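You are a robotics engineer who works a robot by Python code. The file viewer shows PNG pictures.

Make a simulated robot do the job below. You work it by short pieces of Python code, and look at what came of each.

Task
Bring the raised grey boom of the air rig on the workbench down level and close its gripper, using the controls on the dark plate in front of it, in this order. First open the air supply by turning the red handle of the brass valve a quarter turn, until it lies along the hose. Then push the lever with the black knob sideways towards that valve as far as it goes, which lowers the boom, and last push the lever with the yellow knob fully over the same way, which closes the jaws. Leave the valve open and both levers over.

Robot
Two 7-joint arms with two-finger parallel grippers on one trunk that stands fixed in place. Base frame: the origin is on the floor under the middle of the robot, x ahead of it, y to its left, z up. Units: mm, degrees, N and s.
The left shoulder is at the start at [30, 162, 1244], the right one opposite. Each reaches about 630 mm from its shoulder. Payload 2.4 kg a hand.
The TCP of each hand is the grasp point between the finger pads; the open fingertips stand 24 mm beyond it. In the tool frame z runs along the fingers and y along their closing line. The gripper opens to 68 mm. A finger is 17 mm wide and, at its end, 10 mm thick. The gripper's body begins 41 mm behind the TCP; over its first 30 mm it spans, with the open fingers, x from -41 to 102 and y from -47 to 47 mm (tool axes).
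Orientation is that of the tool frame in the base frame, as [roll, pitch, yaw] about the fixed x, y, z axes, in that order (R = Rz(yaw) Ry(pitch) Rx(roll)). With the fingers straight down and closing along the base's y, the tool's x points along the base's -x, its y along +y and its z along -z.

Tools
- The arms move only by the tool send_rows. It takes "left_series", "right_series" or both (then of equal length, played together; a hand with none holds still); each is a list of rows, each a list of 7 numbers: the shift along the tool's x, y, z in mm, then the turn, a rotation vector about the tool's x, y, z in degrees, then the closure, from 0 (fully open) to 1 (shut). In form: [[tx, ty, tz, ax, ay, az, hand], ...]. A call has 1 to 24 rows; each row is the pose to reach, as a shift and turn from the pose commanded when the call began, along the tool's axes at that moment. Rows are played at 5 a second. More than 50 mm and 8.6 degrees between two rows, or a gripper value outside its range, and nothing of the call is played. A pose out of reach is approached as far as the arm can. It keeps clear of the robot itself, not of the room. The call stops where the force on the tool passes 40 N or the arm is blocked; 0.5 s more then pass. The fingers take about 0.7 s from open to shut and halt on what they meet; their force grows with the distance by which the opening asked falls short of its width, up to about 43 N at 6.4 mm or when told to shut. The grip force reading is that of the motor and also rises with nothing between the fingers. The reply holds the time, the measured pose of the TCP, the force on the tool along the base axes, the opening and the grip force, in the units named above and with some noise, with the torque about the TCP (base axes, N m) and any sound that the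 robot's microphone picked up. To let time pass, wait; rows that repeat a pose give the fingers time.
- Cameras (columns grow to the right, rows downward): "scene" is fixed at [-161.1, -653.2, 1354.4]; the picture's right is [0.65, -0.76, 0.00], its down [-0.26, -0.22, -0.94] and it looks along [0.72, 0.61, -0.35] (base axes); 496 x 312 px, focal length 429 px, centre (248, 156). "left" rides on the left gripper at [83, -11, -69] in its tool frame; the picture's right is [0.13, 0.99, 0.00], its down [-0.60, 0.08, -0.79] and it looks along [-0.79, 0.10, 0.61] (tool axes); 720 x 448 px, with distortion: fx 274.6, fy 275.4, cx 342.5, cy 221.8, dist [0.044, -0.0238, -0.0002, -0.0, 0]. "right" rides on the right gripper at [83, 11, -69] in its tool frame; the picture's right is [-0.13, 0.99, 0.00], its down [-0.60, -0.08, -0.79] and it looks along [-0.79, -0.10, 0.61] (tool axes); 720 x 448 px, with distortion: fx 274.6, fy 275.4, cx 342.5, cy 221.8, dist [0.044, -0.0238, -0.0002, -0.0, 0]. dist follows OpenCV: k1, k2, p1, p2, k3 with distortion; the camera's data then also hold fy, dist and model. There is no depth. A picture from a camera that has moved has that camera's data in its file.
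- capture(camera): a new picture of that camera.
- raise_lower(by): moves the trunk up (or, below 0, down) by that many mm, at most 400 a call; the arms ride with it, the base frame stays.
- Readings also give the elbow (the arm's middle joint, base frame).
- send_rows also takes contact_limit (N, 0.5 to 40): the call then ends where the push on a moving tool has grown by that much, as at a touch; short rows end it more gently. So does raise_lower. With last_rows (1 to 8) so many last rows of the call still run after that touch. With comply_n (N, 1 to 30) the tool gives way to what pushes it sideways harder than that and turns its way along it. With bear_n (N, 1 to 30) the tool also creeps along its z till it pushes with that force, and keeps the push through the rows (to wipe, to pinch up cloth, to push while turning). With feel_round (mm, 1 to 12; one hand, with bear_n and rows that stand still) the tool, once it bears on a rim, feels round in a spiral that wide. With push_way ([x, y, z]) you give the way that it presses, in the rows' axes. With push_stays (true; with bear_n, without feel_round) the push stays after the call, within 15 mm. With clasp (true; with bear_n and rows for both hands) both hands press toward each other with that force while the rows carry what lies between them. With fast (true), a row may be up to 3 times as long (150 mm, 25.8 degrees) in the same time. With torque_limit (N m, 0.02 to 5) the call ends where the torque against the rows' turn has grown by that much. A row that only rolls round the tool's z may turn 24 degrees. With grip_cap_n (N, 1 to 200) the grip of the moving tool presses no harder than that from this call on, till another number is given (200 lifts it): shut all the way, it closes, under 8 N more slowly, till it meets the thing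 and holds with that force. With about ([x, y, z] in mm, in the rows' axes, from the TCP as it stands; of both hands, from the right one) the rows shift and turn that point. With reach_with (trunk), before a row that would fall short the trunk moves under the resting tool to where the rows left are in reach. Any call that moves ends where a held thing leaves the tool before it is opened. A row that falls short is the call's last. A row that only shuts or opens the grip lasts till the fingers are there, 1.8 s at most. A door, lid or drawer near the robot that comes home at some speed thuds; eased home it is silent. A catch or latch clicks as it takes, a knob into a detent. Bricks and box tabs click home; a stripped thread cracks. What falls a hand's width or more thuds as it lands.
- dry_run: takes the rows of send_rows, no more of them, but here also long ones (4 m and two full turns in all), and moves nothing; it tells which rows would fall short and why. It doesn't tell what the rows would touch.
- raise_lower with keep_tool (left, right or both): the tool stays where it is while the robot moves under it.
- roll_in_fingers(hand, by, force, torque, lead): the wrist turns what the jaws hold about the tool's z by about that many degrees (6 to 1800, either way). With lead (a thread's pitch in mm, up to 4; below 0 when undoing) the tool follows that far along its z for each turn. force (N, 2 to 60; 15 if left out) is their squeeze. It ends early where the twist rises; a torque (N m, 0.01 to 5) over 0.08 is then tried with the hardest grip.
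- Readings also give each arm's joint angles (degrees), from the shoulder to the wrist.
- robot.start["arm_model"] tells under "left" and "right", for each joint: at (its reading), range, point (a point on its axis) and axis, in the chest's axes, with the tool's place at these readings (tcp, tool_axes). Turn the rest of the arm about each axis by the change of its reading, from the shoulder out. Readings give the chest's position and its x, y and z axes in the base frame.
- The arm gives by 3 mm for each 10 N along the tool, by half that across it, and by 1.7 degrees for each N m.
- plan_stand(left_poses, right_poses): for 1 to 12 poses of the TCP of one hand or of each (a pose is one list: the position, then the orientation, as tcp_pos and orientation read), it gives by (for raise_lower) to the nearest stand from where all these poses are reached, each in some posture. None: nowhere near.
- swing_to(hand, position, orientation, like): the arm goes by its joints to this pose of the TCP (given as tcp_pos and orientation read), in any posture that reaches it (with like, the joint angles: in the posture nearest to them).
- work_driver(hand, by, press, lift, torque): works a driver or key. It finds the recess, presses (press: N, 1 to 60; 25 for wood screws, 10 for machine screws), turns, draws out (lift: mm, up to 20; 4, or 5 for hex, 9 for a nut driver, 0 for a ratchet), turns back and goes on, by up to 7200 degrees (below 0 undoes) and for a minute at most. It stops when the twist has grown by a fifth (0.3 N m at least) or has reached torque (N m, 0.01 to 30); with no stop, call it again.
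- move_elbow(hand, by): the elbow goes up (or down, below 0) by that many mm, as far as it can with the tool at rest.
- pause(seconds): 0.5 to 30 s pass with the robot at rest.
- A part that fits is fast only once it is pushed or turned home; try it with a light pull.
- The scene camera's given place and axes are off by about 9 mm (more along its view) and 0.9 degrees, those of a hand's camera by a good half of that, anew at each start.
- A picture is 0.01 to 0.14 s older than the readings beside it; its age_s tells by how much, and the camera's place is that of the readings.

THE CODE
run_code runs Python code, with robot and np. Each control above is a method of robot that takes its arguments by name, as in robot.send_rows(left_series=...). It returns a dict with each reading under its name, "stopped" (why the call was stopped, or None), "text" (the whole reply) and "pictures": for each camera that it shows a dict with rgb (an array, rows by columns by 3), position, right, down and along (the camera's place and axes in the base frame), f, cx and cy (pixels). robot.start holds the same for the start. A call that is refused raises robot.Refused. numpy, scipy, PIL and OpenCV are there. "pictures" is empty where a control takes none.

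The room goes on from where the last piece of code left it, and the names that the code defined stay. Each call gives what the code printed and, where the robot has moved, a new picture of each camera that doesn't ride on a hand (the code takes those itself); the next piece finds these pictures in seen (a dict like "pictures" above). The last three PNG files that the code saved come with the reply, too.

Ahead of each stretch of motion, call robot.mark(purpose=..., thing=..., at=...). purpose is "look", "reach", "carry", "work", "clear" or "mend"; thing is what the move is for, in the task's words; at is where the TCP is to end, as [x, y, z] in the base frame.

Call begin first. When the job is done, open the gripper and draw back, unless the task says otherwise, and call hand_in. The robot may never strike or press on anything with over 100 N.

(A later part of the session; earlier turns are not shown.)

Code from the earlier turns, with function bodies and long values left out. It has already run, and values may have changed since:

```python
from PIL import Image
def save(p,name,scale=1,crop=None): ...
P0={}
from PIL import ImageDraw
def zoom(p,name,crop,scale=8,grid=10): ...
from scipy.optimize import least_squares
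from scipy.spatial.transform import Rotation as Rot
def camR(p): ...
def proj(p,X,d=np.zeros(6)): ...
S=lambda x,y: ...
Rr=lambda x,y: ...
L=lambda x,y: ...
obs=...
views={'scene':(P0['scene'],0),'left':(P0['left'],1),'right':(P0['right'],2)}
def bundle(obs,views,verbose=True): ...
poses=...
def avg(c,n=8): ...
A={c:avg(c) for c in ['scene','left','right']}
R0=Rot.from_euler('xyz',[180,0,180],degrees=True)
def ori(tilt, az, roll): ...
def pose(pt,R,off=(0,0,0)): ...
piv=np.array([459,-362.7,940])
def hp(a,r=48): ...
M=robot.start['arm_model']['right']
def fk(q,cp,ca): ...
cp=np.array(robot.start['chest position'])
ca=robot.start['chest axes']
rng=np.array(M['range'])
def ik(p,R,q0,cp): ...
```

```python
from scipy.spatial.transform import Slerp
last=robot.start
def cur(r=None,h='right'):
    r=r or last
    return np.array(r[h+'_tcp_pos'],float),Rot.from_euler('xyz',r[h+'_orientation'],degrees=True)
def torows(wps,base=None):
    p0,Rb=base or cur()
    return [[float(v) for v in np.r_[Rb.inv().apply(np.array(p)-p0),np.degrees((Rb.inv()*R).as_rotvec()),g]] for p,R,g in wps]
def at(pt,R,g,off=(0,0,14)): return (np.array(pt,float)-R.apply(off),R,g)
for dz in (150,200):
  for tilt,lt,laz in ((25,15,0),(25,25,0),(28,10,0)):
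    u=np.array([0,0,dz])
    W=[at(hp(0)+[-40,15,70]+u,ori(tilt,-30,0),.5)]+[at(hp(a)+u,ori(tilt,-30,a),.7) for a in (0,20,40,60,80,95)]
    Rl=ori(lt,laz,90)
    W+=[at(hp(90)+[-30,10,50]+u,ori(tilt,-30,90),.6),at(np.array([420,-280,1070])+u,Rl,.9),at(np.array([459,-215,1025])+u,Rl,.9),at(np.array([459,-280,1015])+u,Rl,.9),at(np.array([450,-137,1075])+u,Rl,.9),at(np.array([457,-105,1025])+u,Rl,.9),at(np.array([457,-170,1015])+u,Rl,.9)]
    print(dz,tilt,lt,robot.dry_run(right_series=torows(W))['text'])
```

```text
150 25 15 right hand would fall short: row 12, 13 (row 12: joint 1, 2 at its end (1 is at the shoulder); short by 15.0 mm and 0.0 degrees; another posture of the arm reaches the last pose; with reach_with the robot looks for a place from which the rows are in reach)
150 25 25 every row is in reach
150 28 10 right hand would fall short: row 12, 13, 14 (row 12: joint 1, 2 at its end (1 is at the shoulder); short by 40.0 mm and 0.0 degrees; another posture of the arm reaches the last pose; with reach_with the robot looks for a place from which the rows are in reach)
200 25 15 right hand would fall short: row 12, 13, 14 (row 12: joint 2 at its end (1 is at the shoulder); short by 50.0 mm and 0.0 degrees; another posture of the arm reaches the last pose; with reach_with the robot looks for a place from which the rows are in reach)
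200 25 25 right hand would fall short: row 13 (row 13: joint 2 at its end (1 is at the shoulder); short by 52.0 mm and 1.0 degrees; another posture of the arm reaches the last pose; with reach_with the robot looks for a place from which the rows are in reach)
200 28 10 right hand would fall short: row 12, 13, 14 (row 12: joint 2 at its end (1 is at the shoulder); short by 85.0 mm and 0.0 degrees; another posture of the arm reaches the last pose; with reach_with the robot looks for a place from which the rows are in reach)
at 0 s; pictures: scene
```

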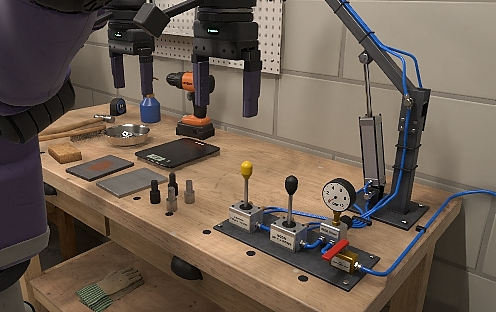

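```python
ok={}
for dz in (120,140):
  for tilt,lt,laz in ((25,25,15),(25,28,20)):
    u=np.array([0,0,dz])
    W=[at(hp(0)+[-40,15,70]+u,ori(tilt,-30,0),.5)]+[at(hp(a)+u,ori(tilt,-30,a),.7) for a in (0,20,40,60,80,98)]
    Rl=ori(lt,laz,90)
    W+=[at(hp(90)+[-30,10,50]+u,ori(tilt,-30,90),.6),at(np.array([420,-280,1070])+u,Rl,.9),at(np.array([459,-215,1025])+u,Rl,.9),at(np.array([459,-280,1015])+u,Rl,.9),at(np.array([450,-137,1075])+u,Rl,.9),at(np.array([457,-105,1025])+u,Rl,.9),at(np.array([457,-170,1015])+u,Rl,.9)]
    t=robot.dry_run(right_series=torows(W))['text']; ok[dz,lt]=t
    print(dz,tilt,lt,t)
if 'every row' in ok[140,28]:
    robot.mark(purpose='reach',thing='red handle of the brass valve',at=[406,-360,953])
    last=robot.raise_lower(by=-140); print(last['text'])
    P1={c:avg(c,4) for c in ['left','right']}
    save(P1['right'],'r.png',2); save(P1['left'],'l.png',2)
```

```text
120 25 25 every row is in reach
120 25 28 every row is in reach
140 25 25 every row is in reach
140 25 28 every row is in reach
t: 2.2
left_tcp_pos: [276.2, -32.7, 1074.5]
left_orientation: [179.8, -0.1, 180.0]
left_force: [0.2, -0.4, 0.6]
left_ft_torque: [-0.03, 0.04, 0.02]
left_opening: 68.1
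left_grip_force: 0.0
left_joint angles: [102.1, 6.6, -62.6, 103.1, 103.3, -115.7, 101.0]
left_elbow: [285.7, 166.3, 1139.0]
right_tcp_pos: [211.9, -308.7, 1099.7]
right_orientation: [180.0, -0.1, 179.9]
right_force: [-0.2, 0.3, 0.3]
right_ft_torque: [0.0, 0.03, -0.02]
right_opening: 68.3
right_grip_force: 0.1
right_joint angles: [41.2, 116.8, -7.1, 121.2, 125.3, -102.7, 25.2]
right_elbow: [8.6, -375.6, 1202.2]
trunk travel left (down, up): [-317.0, 532.0]
chest position: [29.2, -2.1, 1104.5]
chest axes: [[0.9942, 0.0002, -0.1076], [0.0, 1.0, 0.0021], [0.1076, -0.0021, 0.9942]]
at 2 s; pictures: scene, r.png, l.png
```

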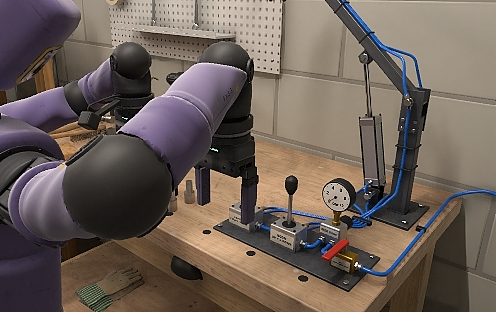

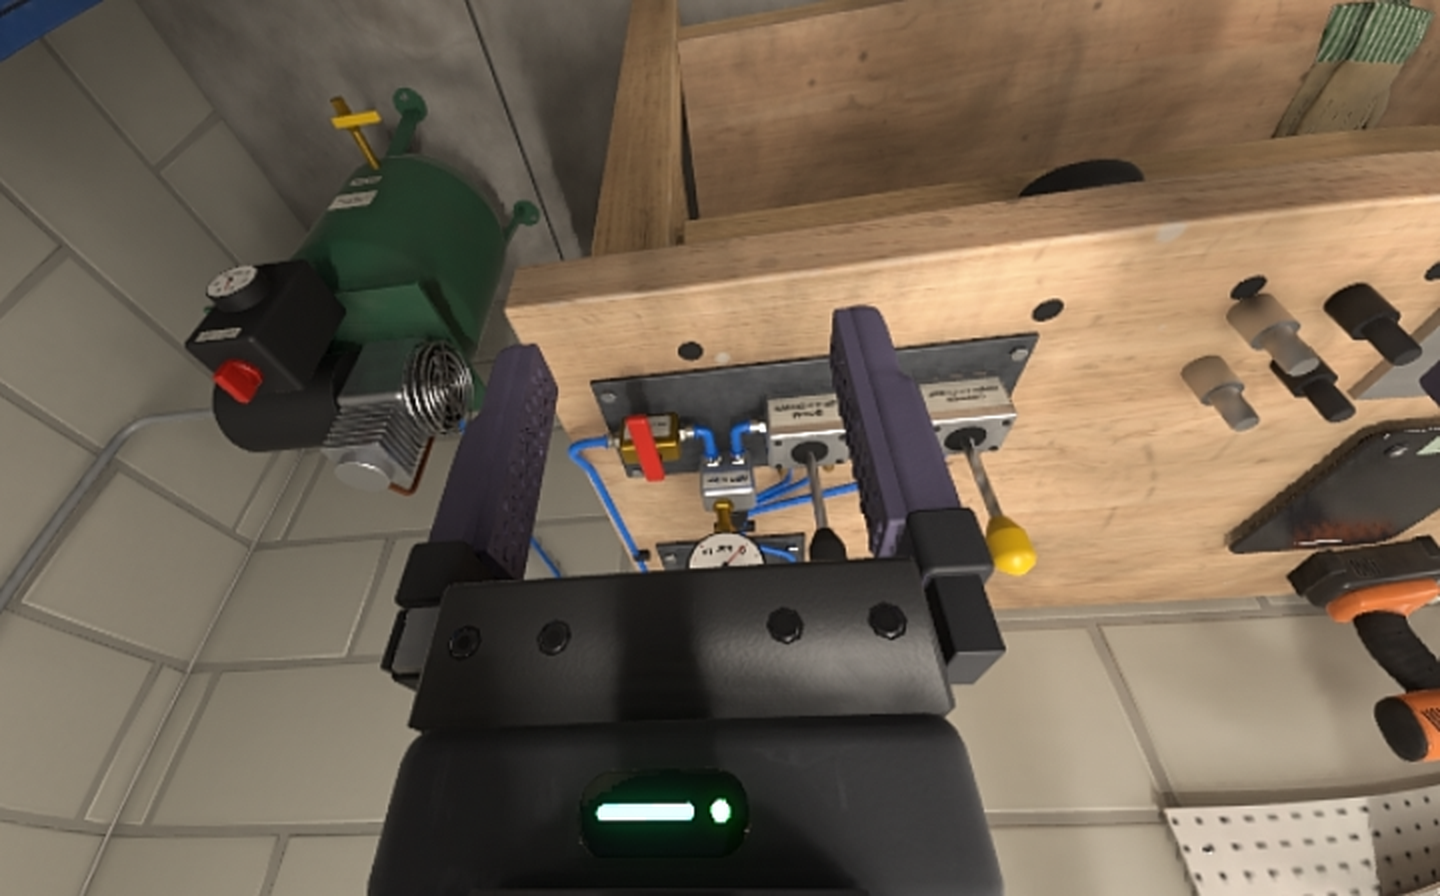

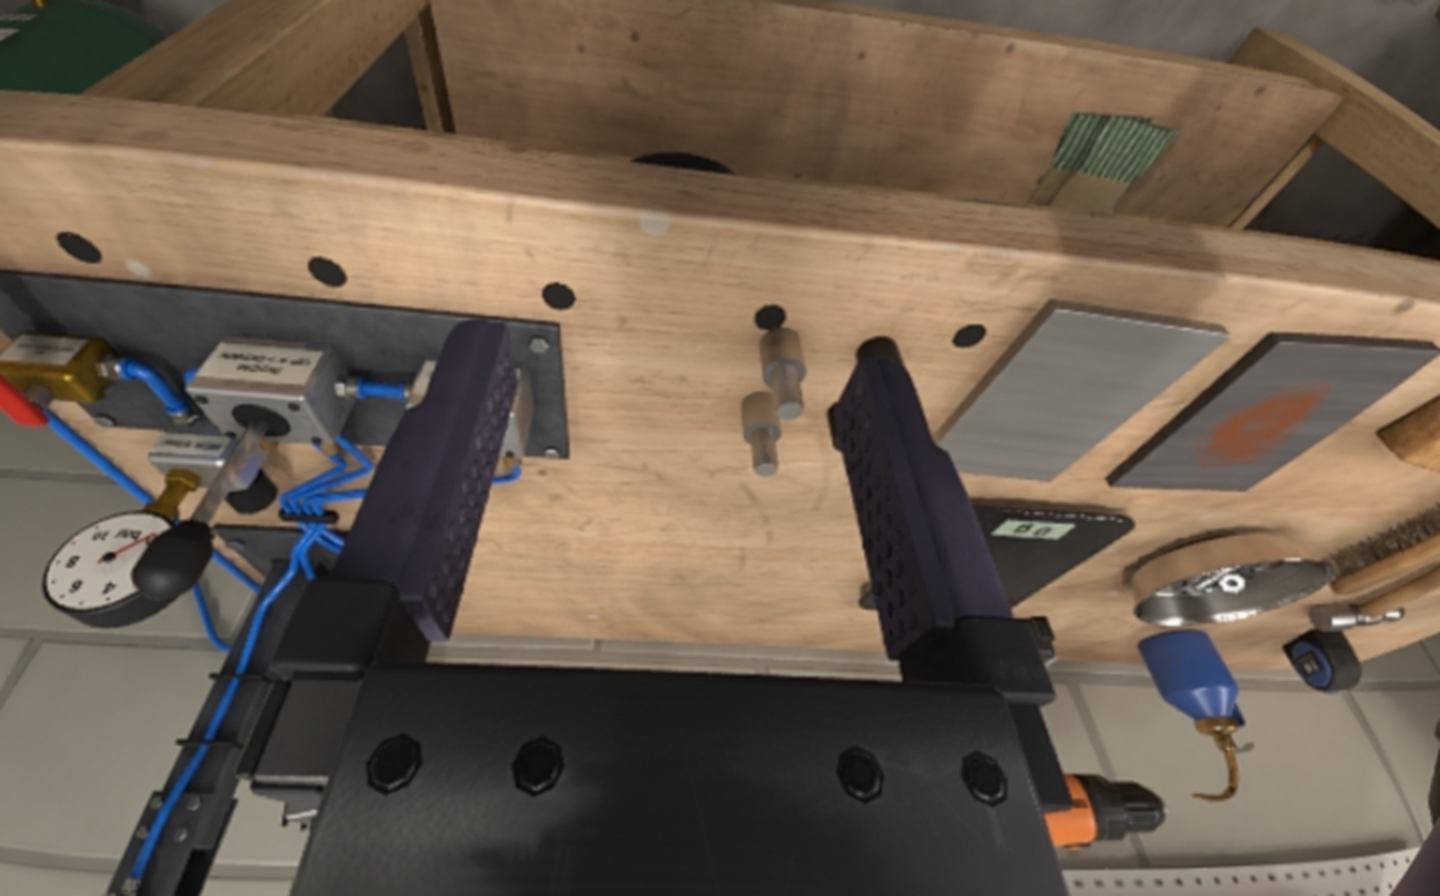

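```python
def line(a,b,n,ease=True):
    sl=Slerp([0,1],Rot.concatenate([a[1],b[1]])); out=[]
    for i in range(1,n+1):
        s=i/n
        if ease: s=0.5*s+0.5*(3*s*s-2*s**3)
        s=min(s,1)
        out.append((a[0]+(b[0]-a[0])*s,sl(s),a[2]+(b[2]-a[2])*s))
    return out
def brief(r):
    print('stopped:',r['stopped'],'| t',r['t'],'pos',r['right_tcp_pos'],'ori',r['right_orientation'],'F',r['right_force'],'T',r['right_ft_torque'],'open',r['right_opening'],'grip',r['right_grip_force'],'q',r['right_joint angles'])
    for l in r['text'].splitlines():
        if not l.startswith(('left_','right_','t:','chest','trunk')): print('  >',l)
Rv=ori(25,-30,0)
pre=at(hp(0),Rv,.5,(0,0,14+50))
W=line((*cur(),0),pre,8)
rows=torows(W)
chk=[pre]+[at(hp(a),ori(25,-30,a),.7) for a in (0,20,40,60,80,98)]
t=robot.dry_run(right_series=torows(chk))['text']; print(t)
if 'every row' in t:
    robot.mark(purpose='reach',thing='red handle of the brass valve',at=[406,-360,953])
    last=robot.send_rows(right_series=rows); brief(last)
    cmd=W[-1]; print(cmd[0])
    P2={c:avg(c,4) for c in ['left','right']}
    save(P2['right'],'r.png',2); save(P2['left'],'l.png',2)
```

```text
every row is in reach
stopped: None | t 5.0 pos [387.6, -349.0, 998.9] ori [-167.1, 21.4, -177.3] F [0.1, 0.3, 0.4] T [0.02, 0.04, 0.02] open 33.8 grip 0.1 q [-15.3, 119.6, 12.6, 106.6, 91.1, -58.2, 31.3]
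  > right joints allow a turn about the tool's z of: [140.0, -200.0]
[ 387.57611835 -349.17621562  998.00369837]
at 5 s; pictures: scene, r.png, l.png
```

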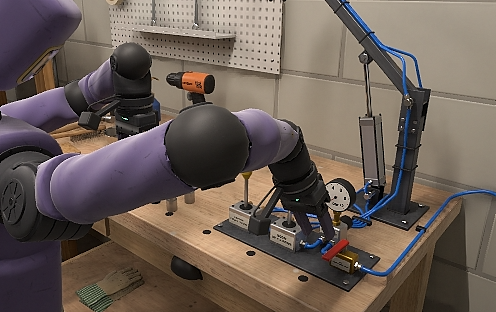

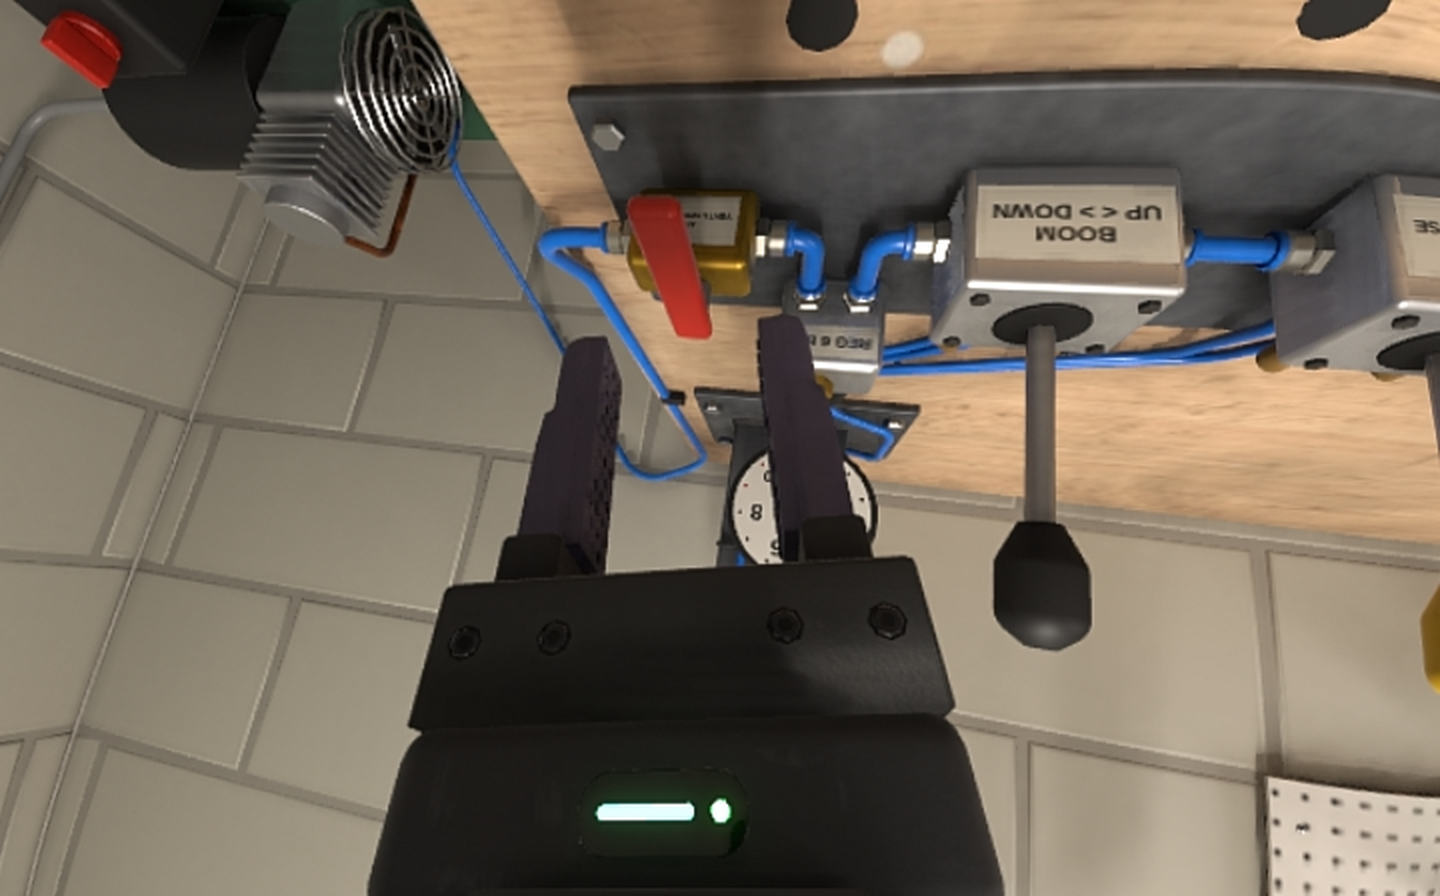

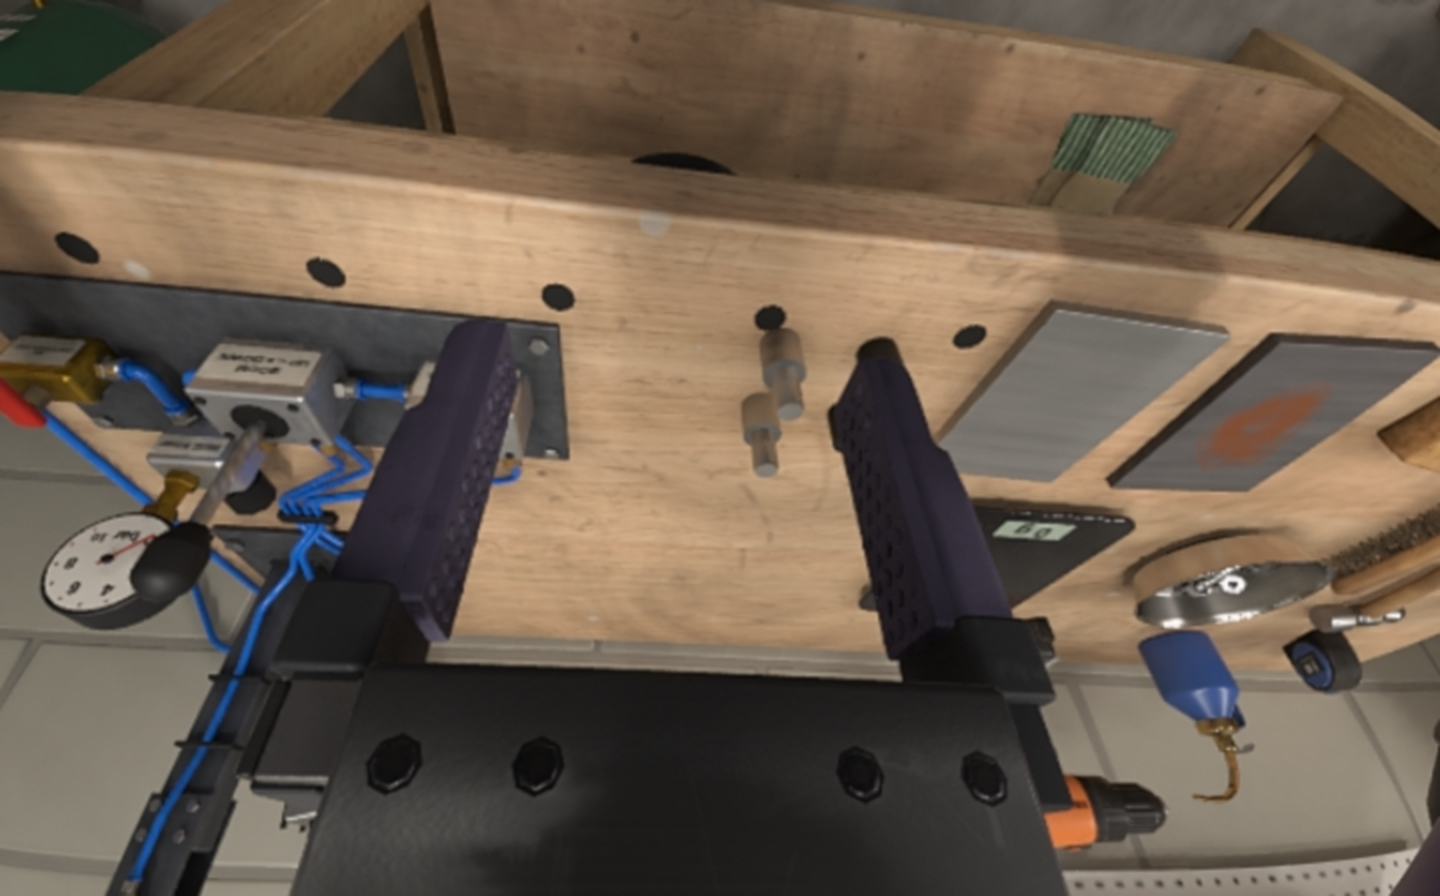

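```python
zoom(P2['right'],'r.png',(265,0,465,200),6)
zoom(P2['right'],'r2.png',(440,70,720,340),4)
zoom(P1['left'],'l.png',(0,105,300,320),5)
```

```text
at 5 s; pictures: r.png, r2.png, l.png
```

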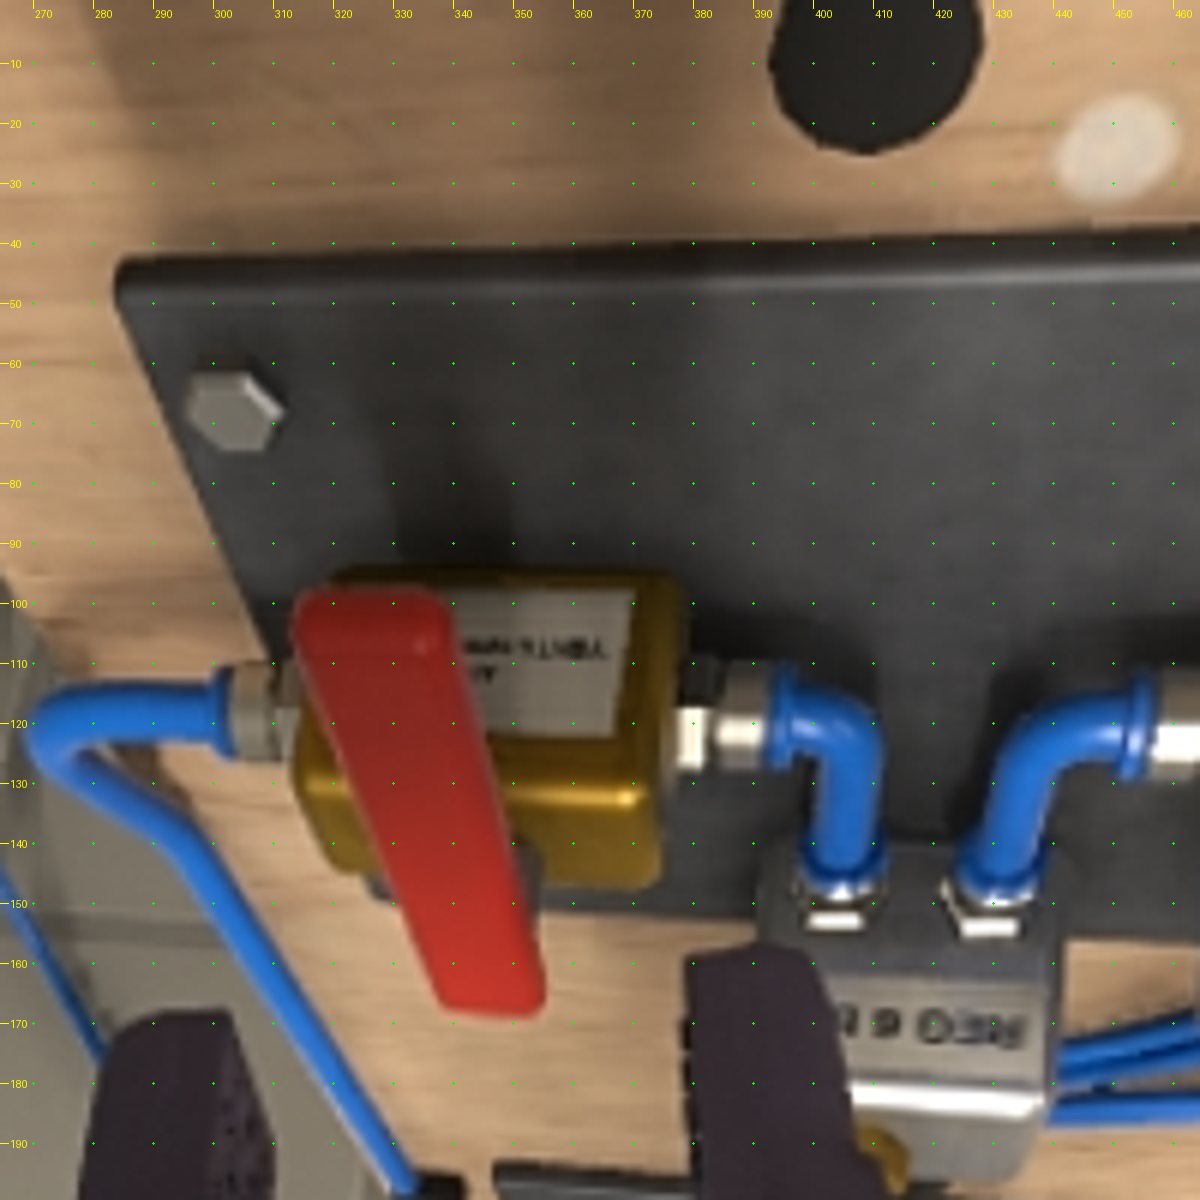

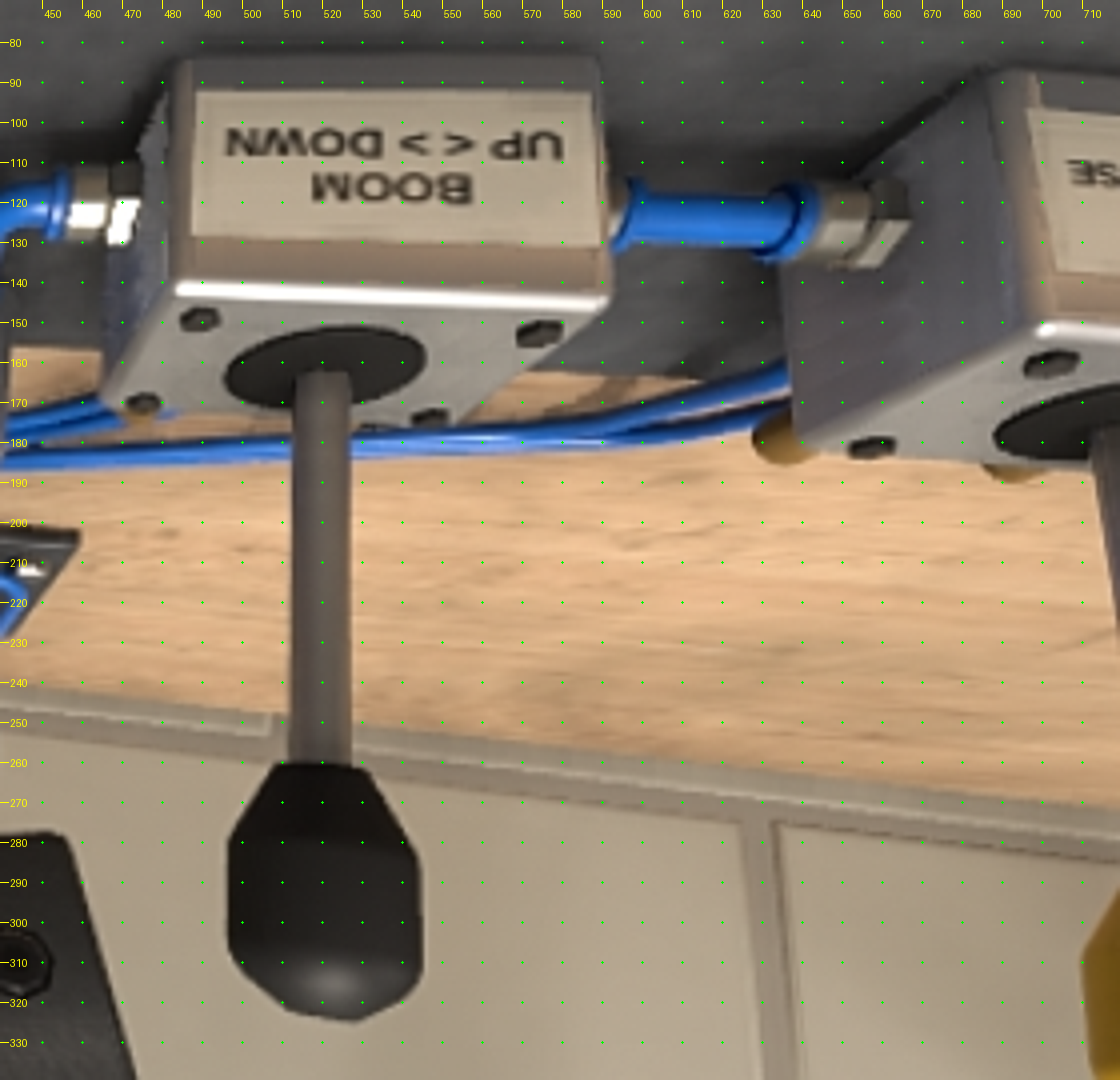

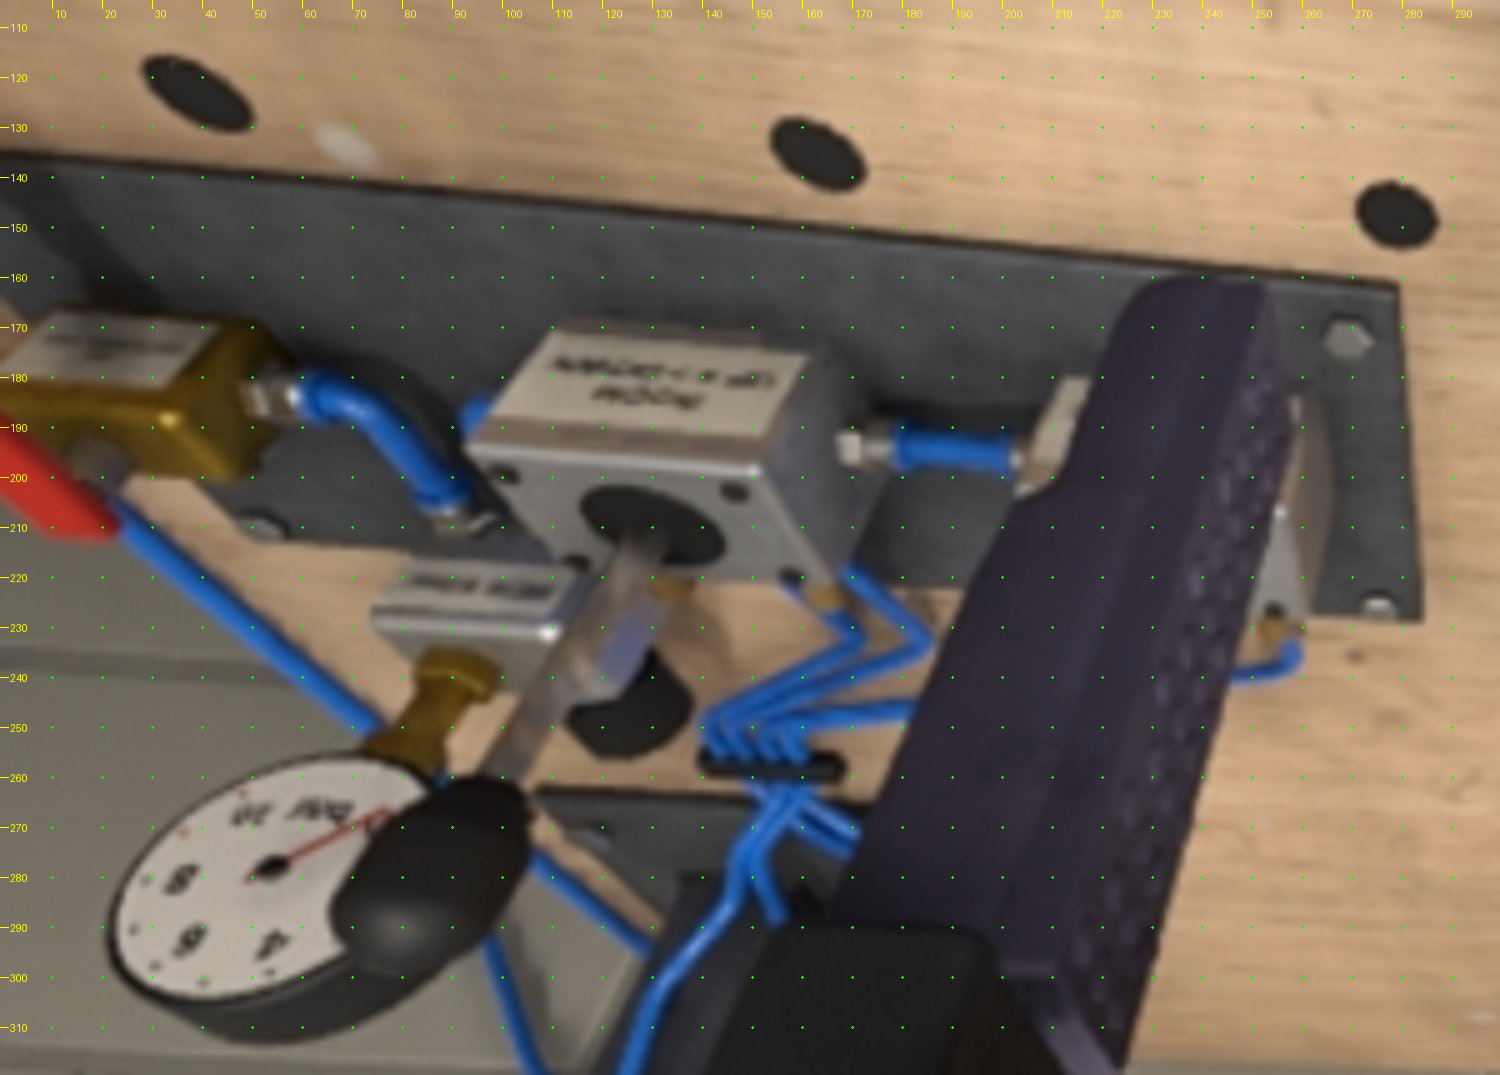

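```python
views.update(r1=(P1['right'],2),l1=(P1['left'],1),r2=(P2['right'],2))
H=lambda x,y:(x/2-.5,y/2-.5)
A2=lambda x,y:(x/6+265-.5,y/6-.5)
B2=lambda x,y:(x/4+440-.5,y/4+70-.5)
L1=lambda x,y:(x/5-.5,y/5+105-.5)
for n,uv in dict(holeA=A2(876,52),spot=A2(1117,148),pFR=A2(117,285),hnear=A2(372,648),hfar=A2(493,1012),bbase=B2(325,368),bFL=B2(539,334),bFR=B2(200,320),bBR=B2(142,403),bBL=B2(430,417),yFR=B2(1051,364),yBR=B2(872,447),bknob=B2(325,905)).items(): obs[n]['r2']=uv
for n,uv in dict(holeA=L1(198,94),holeB=L1(818,154),holeC=L1(1396,215),spot=L1(346,146),pFL=L1(1399,287),pBL=L1(1423,622),bbase=L1(652,526),bFL=L1(734,491),bFR=L1(503,474),bBR=L1(575,563),bBL=L1(791,577),gauge=L1(273,867)).items(): obs[n]['l1']=uv
for n,uv in dict(holeA=H(690,351),holeC=H(1047,310),spot=H(723,358),pFR=H(591,382),pFL=H(1039,334),bbase=H(809,452),ybase=H(966,439),yknob=H(1012,549)).items(): obs[n]['r1']=uv
D,X=bundle(obs,views)
def overlay(p,d,pts,name,crop,scale):
    im=Image.fromarray(p['rgb']).crop(crop); im=im.resize((im.width*scale,im.height*scale),Image.BICUBIC); dr=ImageDraw.Draw(im)
    for P in pts:
        uv=(proj(p,np.array(P,float),d)-crop[:2]+.5)*scale
        dr.line([tuple(u) for u in uv],fill=(0,255,0))
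    im.save(name)
```

```text
[[ 5.96  3.08  7.77 -0.32  0.79 -0.95]
 [-1.58  0.7  13.63  0.53 -1.    0.01]
 [-0.51  7.45 -7.04 -0.11 -0.38  0.66]]
holeA [ 398.2 -331.3  886.6] [('scene', [0.1, 0.0]), ('right', [0.1, 0.1]), ('left', [-0.0, -0.1]), ('r2', [0.0, 0.1]), ('l1', [0.0, -0.2]), ('r1', [-0.1, -0.1])]
holeB [ 398.1 -212.4  886.2] [('scene', [-0.0, 0.0]), ('right', [0.0, 0.0]), ('left', [0.0, 0.1]), ('l1', [-0.0, -0.1])]
holeC [397.6 -93.6 886.9] [('scene', [0.3, -0.1]), ('right', [-0.1, 0.2]), ('left', [0.1, -0.2]), ('l1', [0.0, 0.0]), ('r1', [0.2, -0.1])]
spot [ 408.4 -309.1  886.3] [('scene', [-0.2, 0.1]), ('right', [-0.1, 0.1]), ('left', [0.0, -0.2]), ('r2', [0.1, 0.1]), ('l1', [0.0, 0.0]), ('r1', [-0.5, -0.2])]
pFR [ 415.7 -409.3  890.6] [('scene', [-0.0, -0.5]), ('right', [0.1, 0.8]), ('left', [0.1, -0.1]), ('r2', [0.0, -0.4]), ('r1', [-0.5, 0.5])]
pFL [415.2 -93.8 890. ] [('scene', [-0.4, 0.1]), ('right', [-0.1, 0.1]), ('left', [-0.0, 0.2]), ('l1', [-0.1, 0.1]), ('r1', [0.0, -0.3])]
pBR [ 542.8 -409.8  890.8] [('scene', [0.0, -0.2]), ('right', [-0.1, 0.2]), ('left', [0.1, -0.3])]
pBL [540.8 -94.4 891.9] [('right', [-0.1, -0.1]), ('left', [-0.0, -0.1]), ('l1', [0.1, 0.2])]
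bbase [ 464.  -252.   936.5] [('scene', [-0.2, -0.0]), ('right', [0.0, 0.0]), ('left', [0.0, -0.3]), ('r2', [-0.2, 0.3]), ('l1', [0.1, -0.1]), ('r1', [0.1, -0.2])]
ybase [ 463.6 -143.2  937.5] [('scene', [-0.2, -0.2]), ('right', [0.0, -0.1]), ('left', [-0.0, 0.3]), ('r1', [-0.2, -0.2])]
bknob [ 464.7 -251.9 1022.3] [('scene', [0.1, 0.2]), ('right', [0.1, -0.6]), ('left', [0.5, -0.2]), ('r2', [-0.2, 0.3])]
yknob [ 465.5 -141.8 1022.9] [('scene', [-0.1, 0.4]), ('right', [0.3, -0.1]), ('r1', [-0.2, 0.3])]
gauge [ 510.8 -321.1 1000.1] [('scene', [0.1, 0.1]), ('right', [0.3, -0.1]), ('left', [0.0, 0.2]), ('l1', [-0.1, -0.1])]
hnear [ 401.3 -368.2  945.2] [('scene', [-0.3, 0.3]), ('right', [0.4, 1.2]), ('left', [-0.6, 0.9]), ('r2', [0.0, -0.3])]
hfar [ 473.5 -368.8  944.1] [('scene', [0.3, -0.2]), ('right', [0.0, -0.3]), ('left', [-0.1, 0.0]), ('r2', [0.1, -0.1])]
bFL [ 449.9 -229.3  936.6] [('scene', [0.2, -0.1]), ('right', [0.1, -0.0]), ('left', [-0.1, -0.0]), ('r2', [0.0, -0.2]), ('l1', [-0.0, 0.2])]
bFR [ 449.9 -274.9  936.7] [('scene', [0.0, 0.0]), ('right', [-0.0, 0.0]), ('left', [-0.2, 0.1]), ('r2', [0.1, -0.1]), ('l1', [0.1, 0.0])]
bBR [ 479.6 -275.2  936.7] [('scene', [0.1, 0.2]), ('right', [-0.3, 0.0]), ('left', [-0.2, -0.0]), ('r2', [0.1, 0.2]), ('l1', [0.2, -0.2])]
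bBL [ 479.7 -229.3  936.1] [('scene', [-0.0, 0.3]), ('right', [-0.0, -0.1]), ('left', [-0.2, -0.0]), ('r2', [-0.0, 0.2]), ('l1', [0.2, -0.1])]
yFL [ 449.7 -120.1  936.7] [('scene', [0.1, -0.0]), ('right', [0.0, 0.0]), ('left', [0.0, -0.1])]
yFR [ 449.7 -165.9  936.9] [('scene', [0.0, -0.2]), ('right', [0.1, -0.0]), ('left', [-0.1, 0.1]), ('r2', [0.0, -0.1])]
yBR [ 479.3 -166.   936.6] [('scene', [-0.0, -0.0]), ('left', [-0.0, 0.0]), ('r2', [0.0, -0.0])]
yBL [ 478.9 -120.3  937. ] [('scene', [0.1, -0.0]), ('right', [0.0, -0.1]), ('left', [-0.0, 0.1])]
at 5 s; pictures: none, as the robot has not moved
```

```python
def fingers(r,h='right'):
    p,R=cur(r,h); o=r[h+'_opening']/2; out=[]
    for s in (1,-1):
        for P in ([[8.5,s*o,-20],[8.5,s*o,24],[-8.5,s*o,24],[-8.5,s*o,-20]],[[8.5,s*o,24],[8.5,s*(o+10),24],[-8.5,s*(o+10),24],[-8.5,s*o,24]]):
            out.append(p+R.apply(P))
    return out
def overlay2(p,ds,pts,name,crop,scale):
    im=Image.fromarray(np.clip(255*(p['rgb']/255.)**.6,0,255).astype(np.uint8)).crop(crop); im=im.resize((im.width*scale,im.height*scale),Image.BICUBIC); dr=ImageDraw.Draw(im)
    for d,c in zip(ds,[(0,255,0),(255,0,0),(0,255,255)]):
      for P in pts:
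        uv=(proj(p,np.array(P,float),d)-crop[:2]+.5)*scale
        dr.line([tuple(u) for u in uv],fill=c)
    im.save(name)
overlay2(A['right'],[np.zeros(6),D[2]],fingers(robot.start),'r.png',(190,130,510,340),4)
overlay2(P2['right'],[np.zeros(6),D[2]],fingers(last),'r2.png',(190,130,510,340),4)
overlay2(A['scene'],[np.zeros(6),D[0]],fingers(robot.start)+fingers(robot.start,'left'),'s.png',(100,40,280,130),8)
```

```text
at 5 s; pictures: r.png, r2.png, s.png
```

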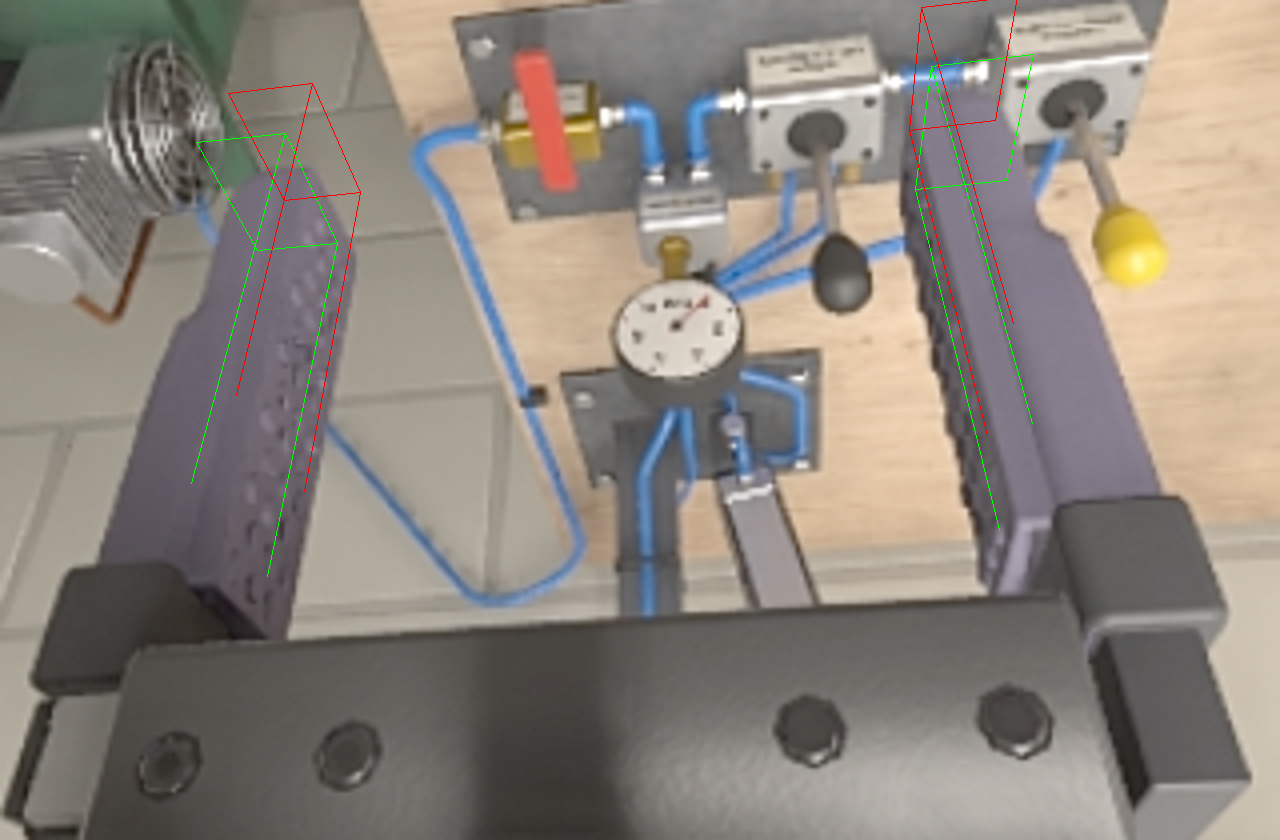

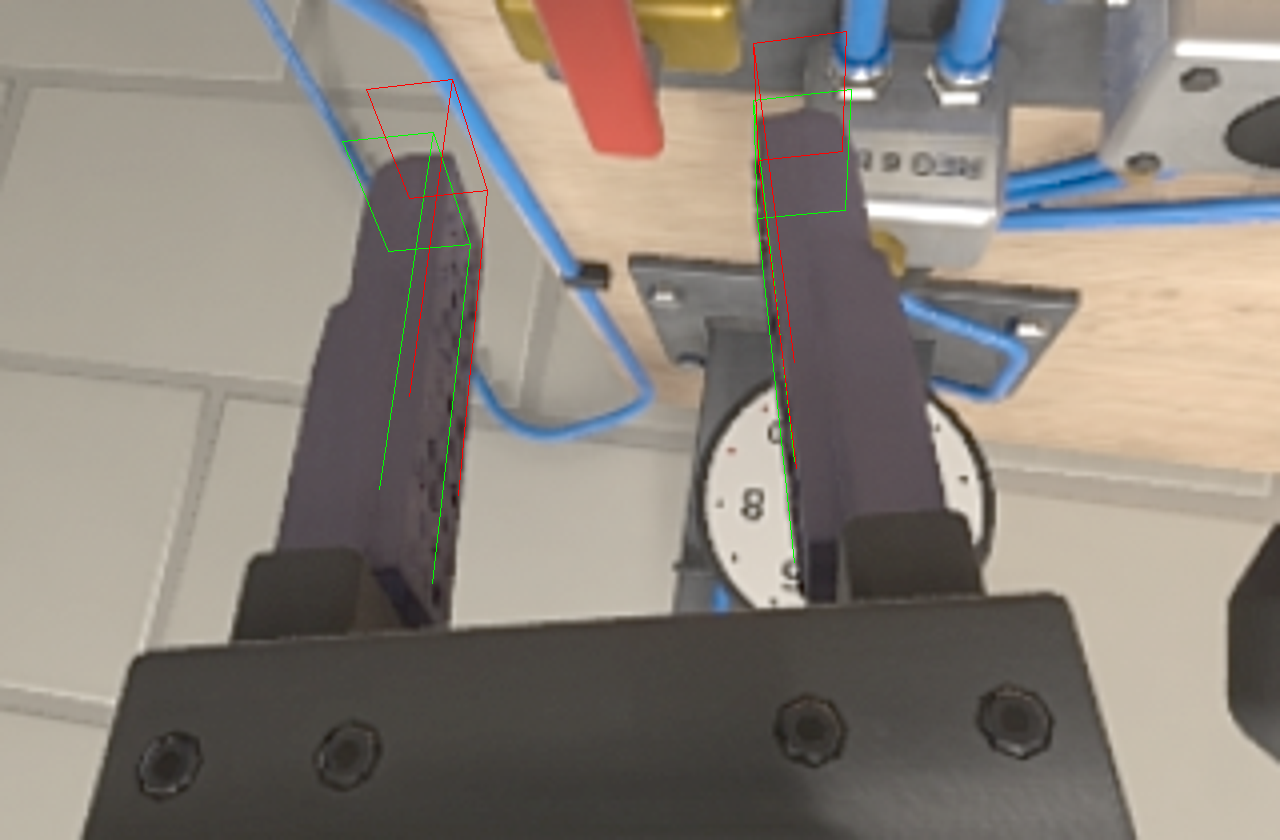

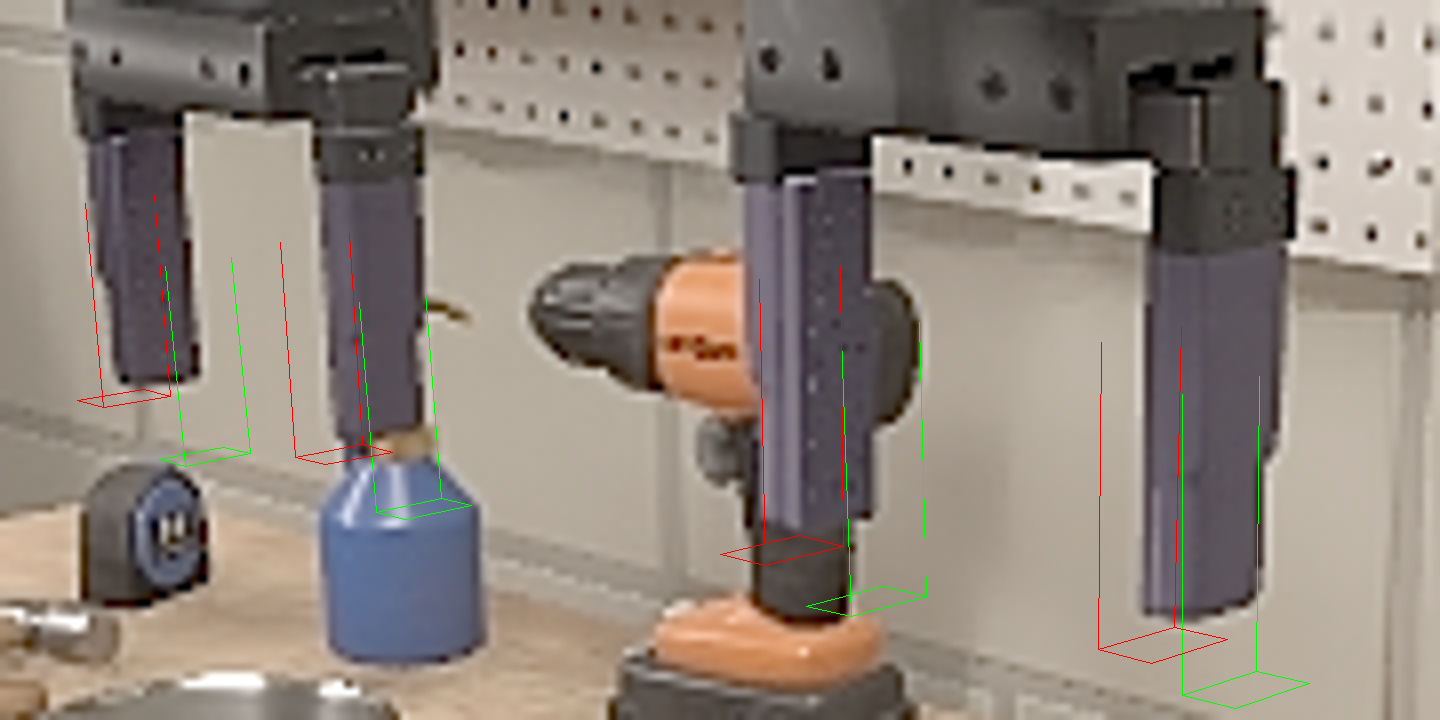

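```python
F4=lambda x,y:(x/4+190-.5,y/4+130-.5)
S8=lambda x,y:(x/8+100-.5,y/8+40-.5)
r_pre=last
fobs=[('right',robot.start,'right',1,-1,F4(312,167)),('right',robot.start,'right',-1,-1,F4(355,250)),('right',robot.start,'right',1,1,F4(918,97)),('right',robot.start,'right',-1,1,F4(902,195)),
('r2',r_pre,'right',1,-1,F4(452,152)),('r2',r_pre,'right',-1,-1,F4(482,240)),('r2',r_pre,'right',1,1,F4(757,118)),
('scene',robot.start,'right',1,1,S8(800,530)),('scene',robot.start,'right',-1,1,S8(872,517)),('scene',robot.start,'right',1,-1,S8(1143,610)),
('scene',robot.start,'left',1,1,S8(137,385)),('scene',robot.start,'left',-1,1,S8(198,378)),('scene',robot.start,'left',1,-1,S8(333,435)),
('left',robot.start,'left',1,-1,H(506,323)),('left',robot.start,'left',-1,-1,H(517,370)),('left',robot.start,'left',1,1,H(860,359)),('left',robot.start,'left',-1,1,H(835,403))]
def bundle2(obs,views,fobs,verbose=True):
    names=list(obs); vn=list(views); nv=len(vn)
    sig=np.array([[6,6,9,.6,.6,.6],[3,3,4,.35,.35,.35],[3,3,4,.35,.35,.35]]); sv=np.array([.5,.5,.5,.1,.1,.1])
    def unpack(v):
        return v[:18].reshape(3,6),v[18:21],v[21:24],dict(zip(vn,v[24:24+6*nv].reshape(-1,6))),dict(zip(names,v[24+6*nv:].reshape(-1,3)))
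    def pr(k,x,D,fs,E):
        p,i=views[k]; c=np.array([p['cx'],p['cy']])
        return (proj(p,x,D[i]+E[k])-c)*(1+fs[i]/100)+c
    byv={k:([n for n in names if k in obs[n]]) for k in vn}
    def res(v):
        D,g,fs,E,X=unpack(v); out=[(D/sig).ravel(),g/np.array([1,1,1.5]),fs/.7]+[E[k]/sv for k in vn]
        for k in vn:
            if byv[k]: out.append(((pr(k,np.array([X[n] for n in byv[k]]),D,fs,E)-np.array([obs[n][k] for n in byv[k]]))/0.5).ravel())
        for k,r,h,sx,sy,uv in fobs:
            p,R=cur(r,h); x=p+R.apply([sx*(8+g[0]),sy*(r[h+'_opening']/2+g[1]),24+g[2]])
            out.append((pr(k,x,D,fs,E if k=='scene' else {k:np.zeros(6)})[0]-uv)/(1 if k=='scene' else 2))
        out.append(np.array([X['holeA'][2]-X['holeC'][2],X['pFR'][2]-X['pBR'][2],X['pFL'][2]-X['pBL'][2],X['bknob'][0]-X['bbase'][0],X['yknob'][0]-X['ybase'][0]])/.7)
        return np.concatenate(out)
    v0=np.r_[np.zeros(24+6*nv),np.concatenate([X.get(n,np.array([450,-300,940])) for n in names])]
    s=least_squares(res,v0,loss='soft_l1')
    D,g,fs,E,Xn=unpack(s.x)
    if verbose:
        print('cost',s.cost); print(D.round(2),g.round(2),fs.round(2)); print({k:e.round(2).tolist() for k,e in E.items()})
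        for n in names: print(n,Xn[n].round(1))
        print(s.fun[-5-2*len(fobs):].round(1))
    return D,fs,E,Xn
D,fs,E,X=bundle2(obs,views,fobs)
```

```text
cost 30.019474686674215
[[  1.55   8.21  -0.07  -0.29   0.76  -0.99]
 [  0.62  -4.37   8.16   0.62  -0.55   0.06]
 [ -0.13   1.02 -11.16  -0.11  -0.35   0.58]] [-0.7   0.79 -1.04] [-0.06  0.24  0.07]
{'scene': [0.01, 0.03, -0.0, -0.01, 0.01, -0.01], 'left': [-0.1, 0.21, -0.07, -0.03, -0.09, -0.02], 'right': [0.04, 0.06, 0.07, -0.05, 0.0, -0.03], 'r1': [-0.21, -0.14, -0.05, 0.06, -0.05, -0.02], 'l1': [0.06, -0.26, 0.11, 0.06, 0.04, 0.04], 'r2': [0.23, 0.2, -0.08, -0.03, 0.02, 0.14]}
holeA [ 394.  -330.5  880.1]
holeB [ 393.6 -210.6  879.9]
holeC [393.2 -90.5 880.2]
spot [ 404.3 -308.1  879.9]
pFR [ 412.1 -409.4  883.7]
pFL [410.8 -90.7 883.6]
pBR [ 541.1 -409.4  883.7]
pBL [539.7 -90.5 883.7]
bbase [ 460.5 -250.3  930.5]
ybase [ 460.  -140.5  931.3]
bknob [ 460.8 -250.5 1017.4]
yknob [ 460.1 -139.9 1018.8]
gauge [ 508.  -320.   994.7]
hnear [ 397.2 -367.8  939.3]
hfar [ 470.5 -368.3  938. ]
bFL [ 446.  -227.5  930.9]
bFR [ 446.2 -273.5  930.8]
bBR [ 476.3 -273.7  930.7]
bBL [ 476.3 -227.4  930.3]
yFL [ 445.7 -117.3  930.8]
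yFR [ 445.7 -163.6  931.2]
yBR [ 475.7 -163.5  930.9]
yBL [ 475.3 -117.3  931. ]
[ 0.4 -0.8  0.1 -0.5 -0.2 -0.6  0.6 -0.9 -0.2  0.9 -0.3  0.7 -0.4  0.9  0.4  0.1 -0.4 -0.2 -0.3  0.4  0.3 -0.  -0.3 -0.3  0.2 -0.2  0.4 -0.5 -0.1  1.4 -0.1 -0.8  0.   0.3 -0.1  0.  -0.2  0.4  0.1]
at 5 s; pictures: none, as the robot has not moved
```

```python
piv=np.array([460.5,-368.2,935.0])
g1=at(hp(0),Rv,.58,(0,0,14+14)); g2=at(hp(0),Rv,.72)
W=line(cmd,g1,3,False)+line(g1,g2,2,False)
robot.mark(purpose='reach',thing='red handle of the brass valve',at=[float(v) for v in g2[0].round()])
last=robot.send_rows(right_series=torows(W,cmd[:2])); brief(last); cmd=W[-1]; print(cmd[0])
P3={c:avg(c,3) for c in ['left','right']}
save(P3['right'],'r.png',2)
```

```text
stopped: None | t 6.5 pos [407.0, -364.0, 948.5] ori [-166.8, 21.2, -177.2] F [-1.2, -0.7, 2.7] T [-0.03, -0.01, 0.0] open 18.9 grip 0.7 q [-29.8, 120.8, 14.8, 99.4, 88.0, -48.4, 31.5]
  > right joints allow a turn about the tool's z of: [140.0, -200.0]
[ 407.37602589 -365.24167217  947.68830902]
at 6 s; pictures: scene, r.png
```

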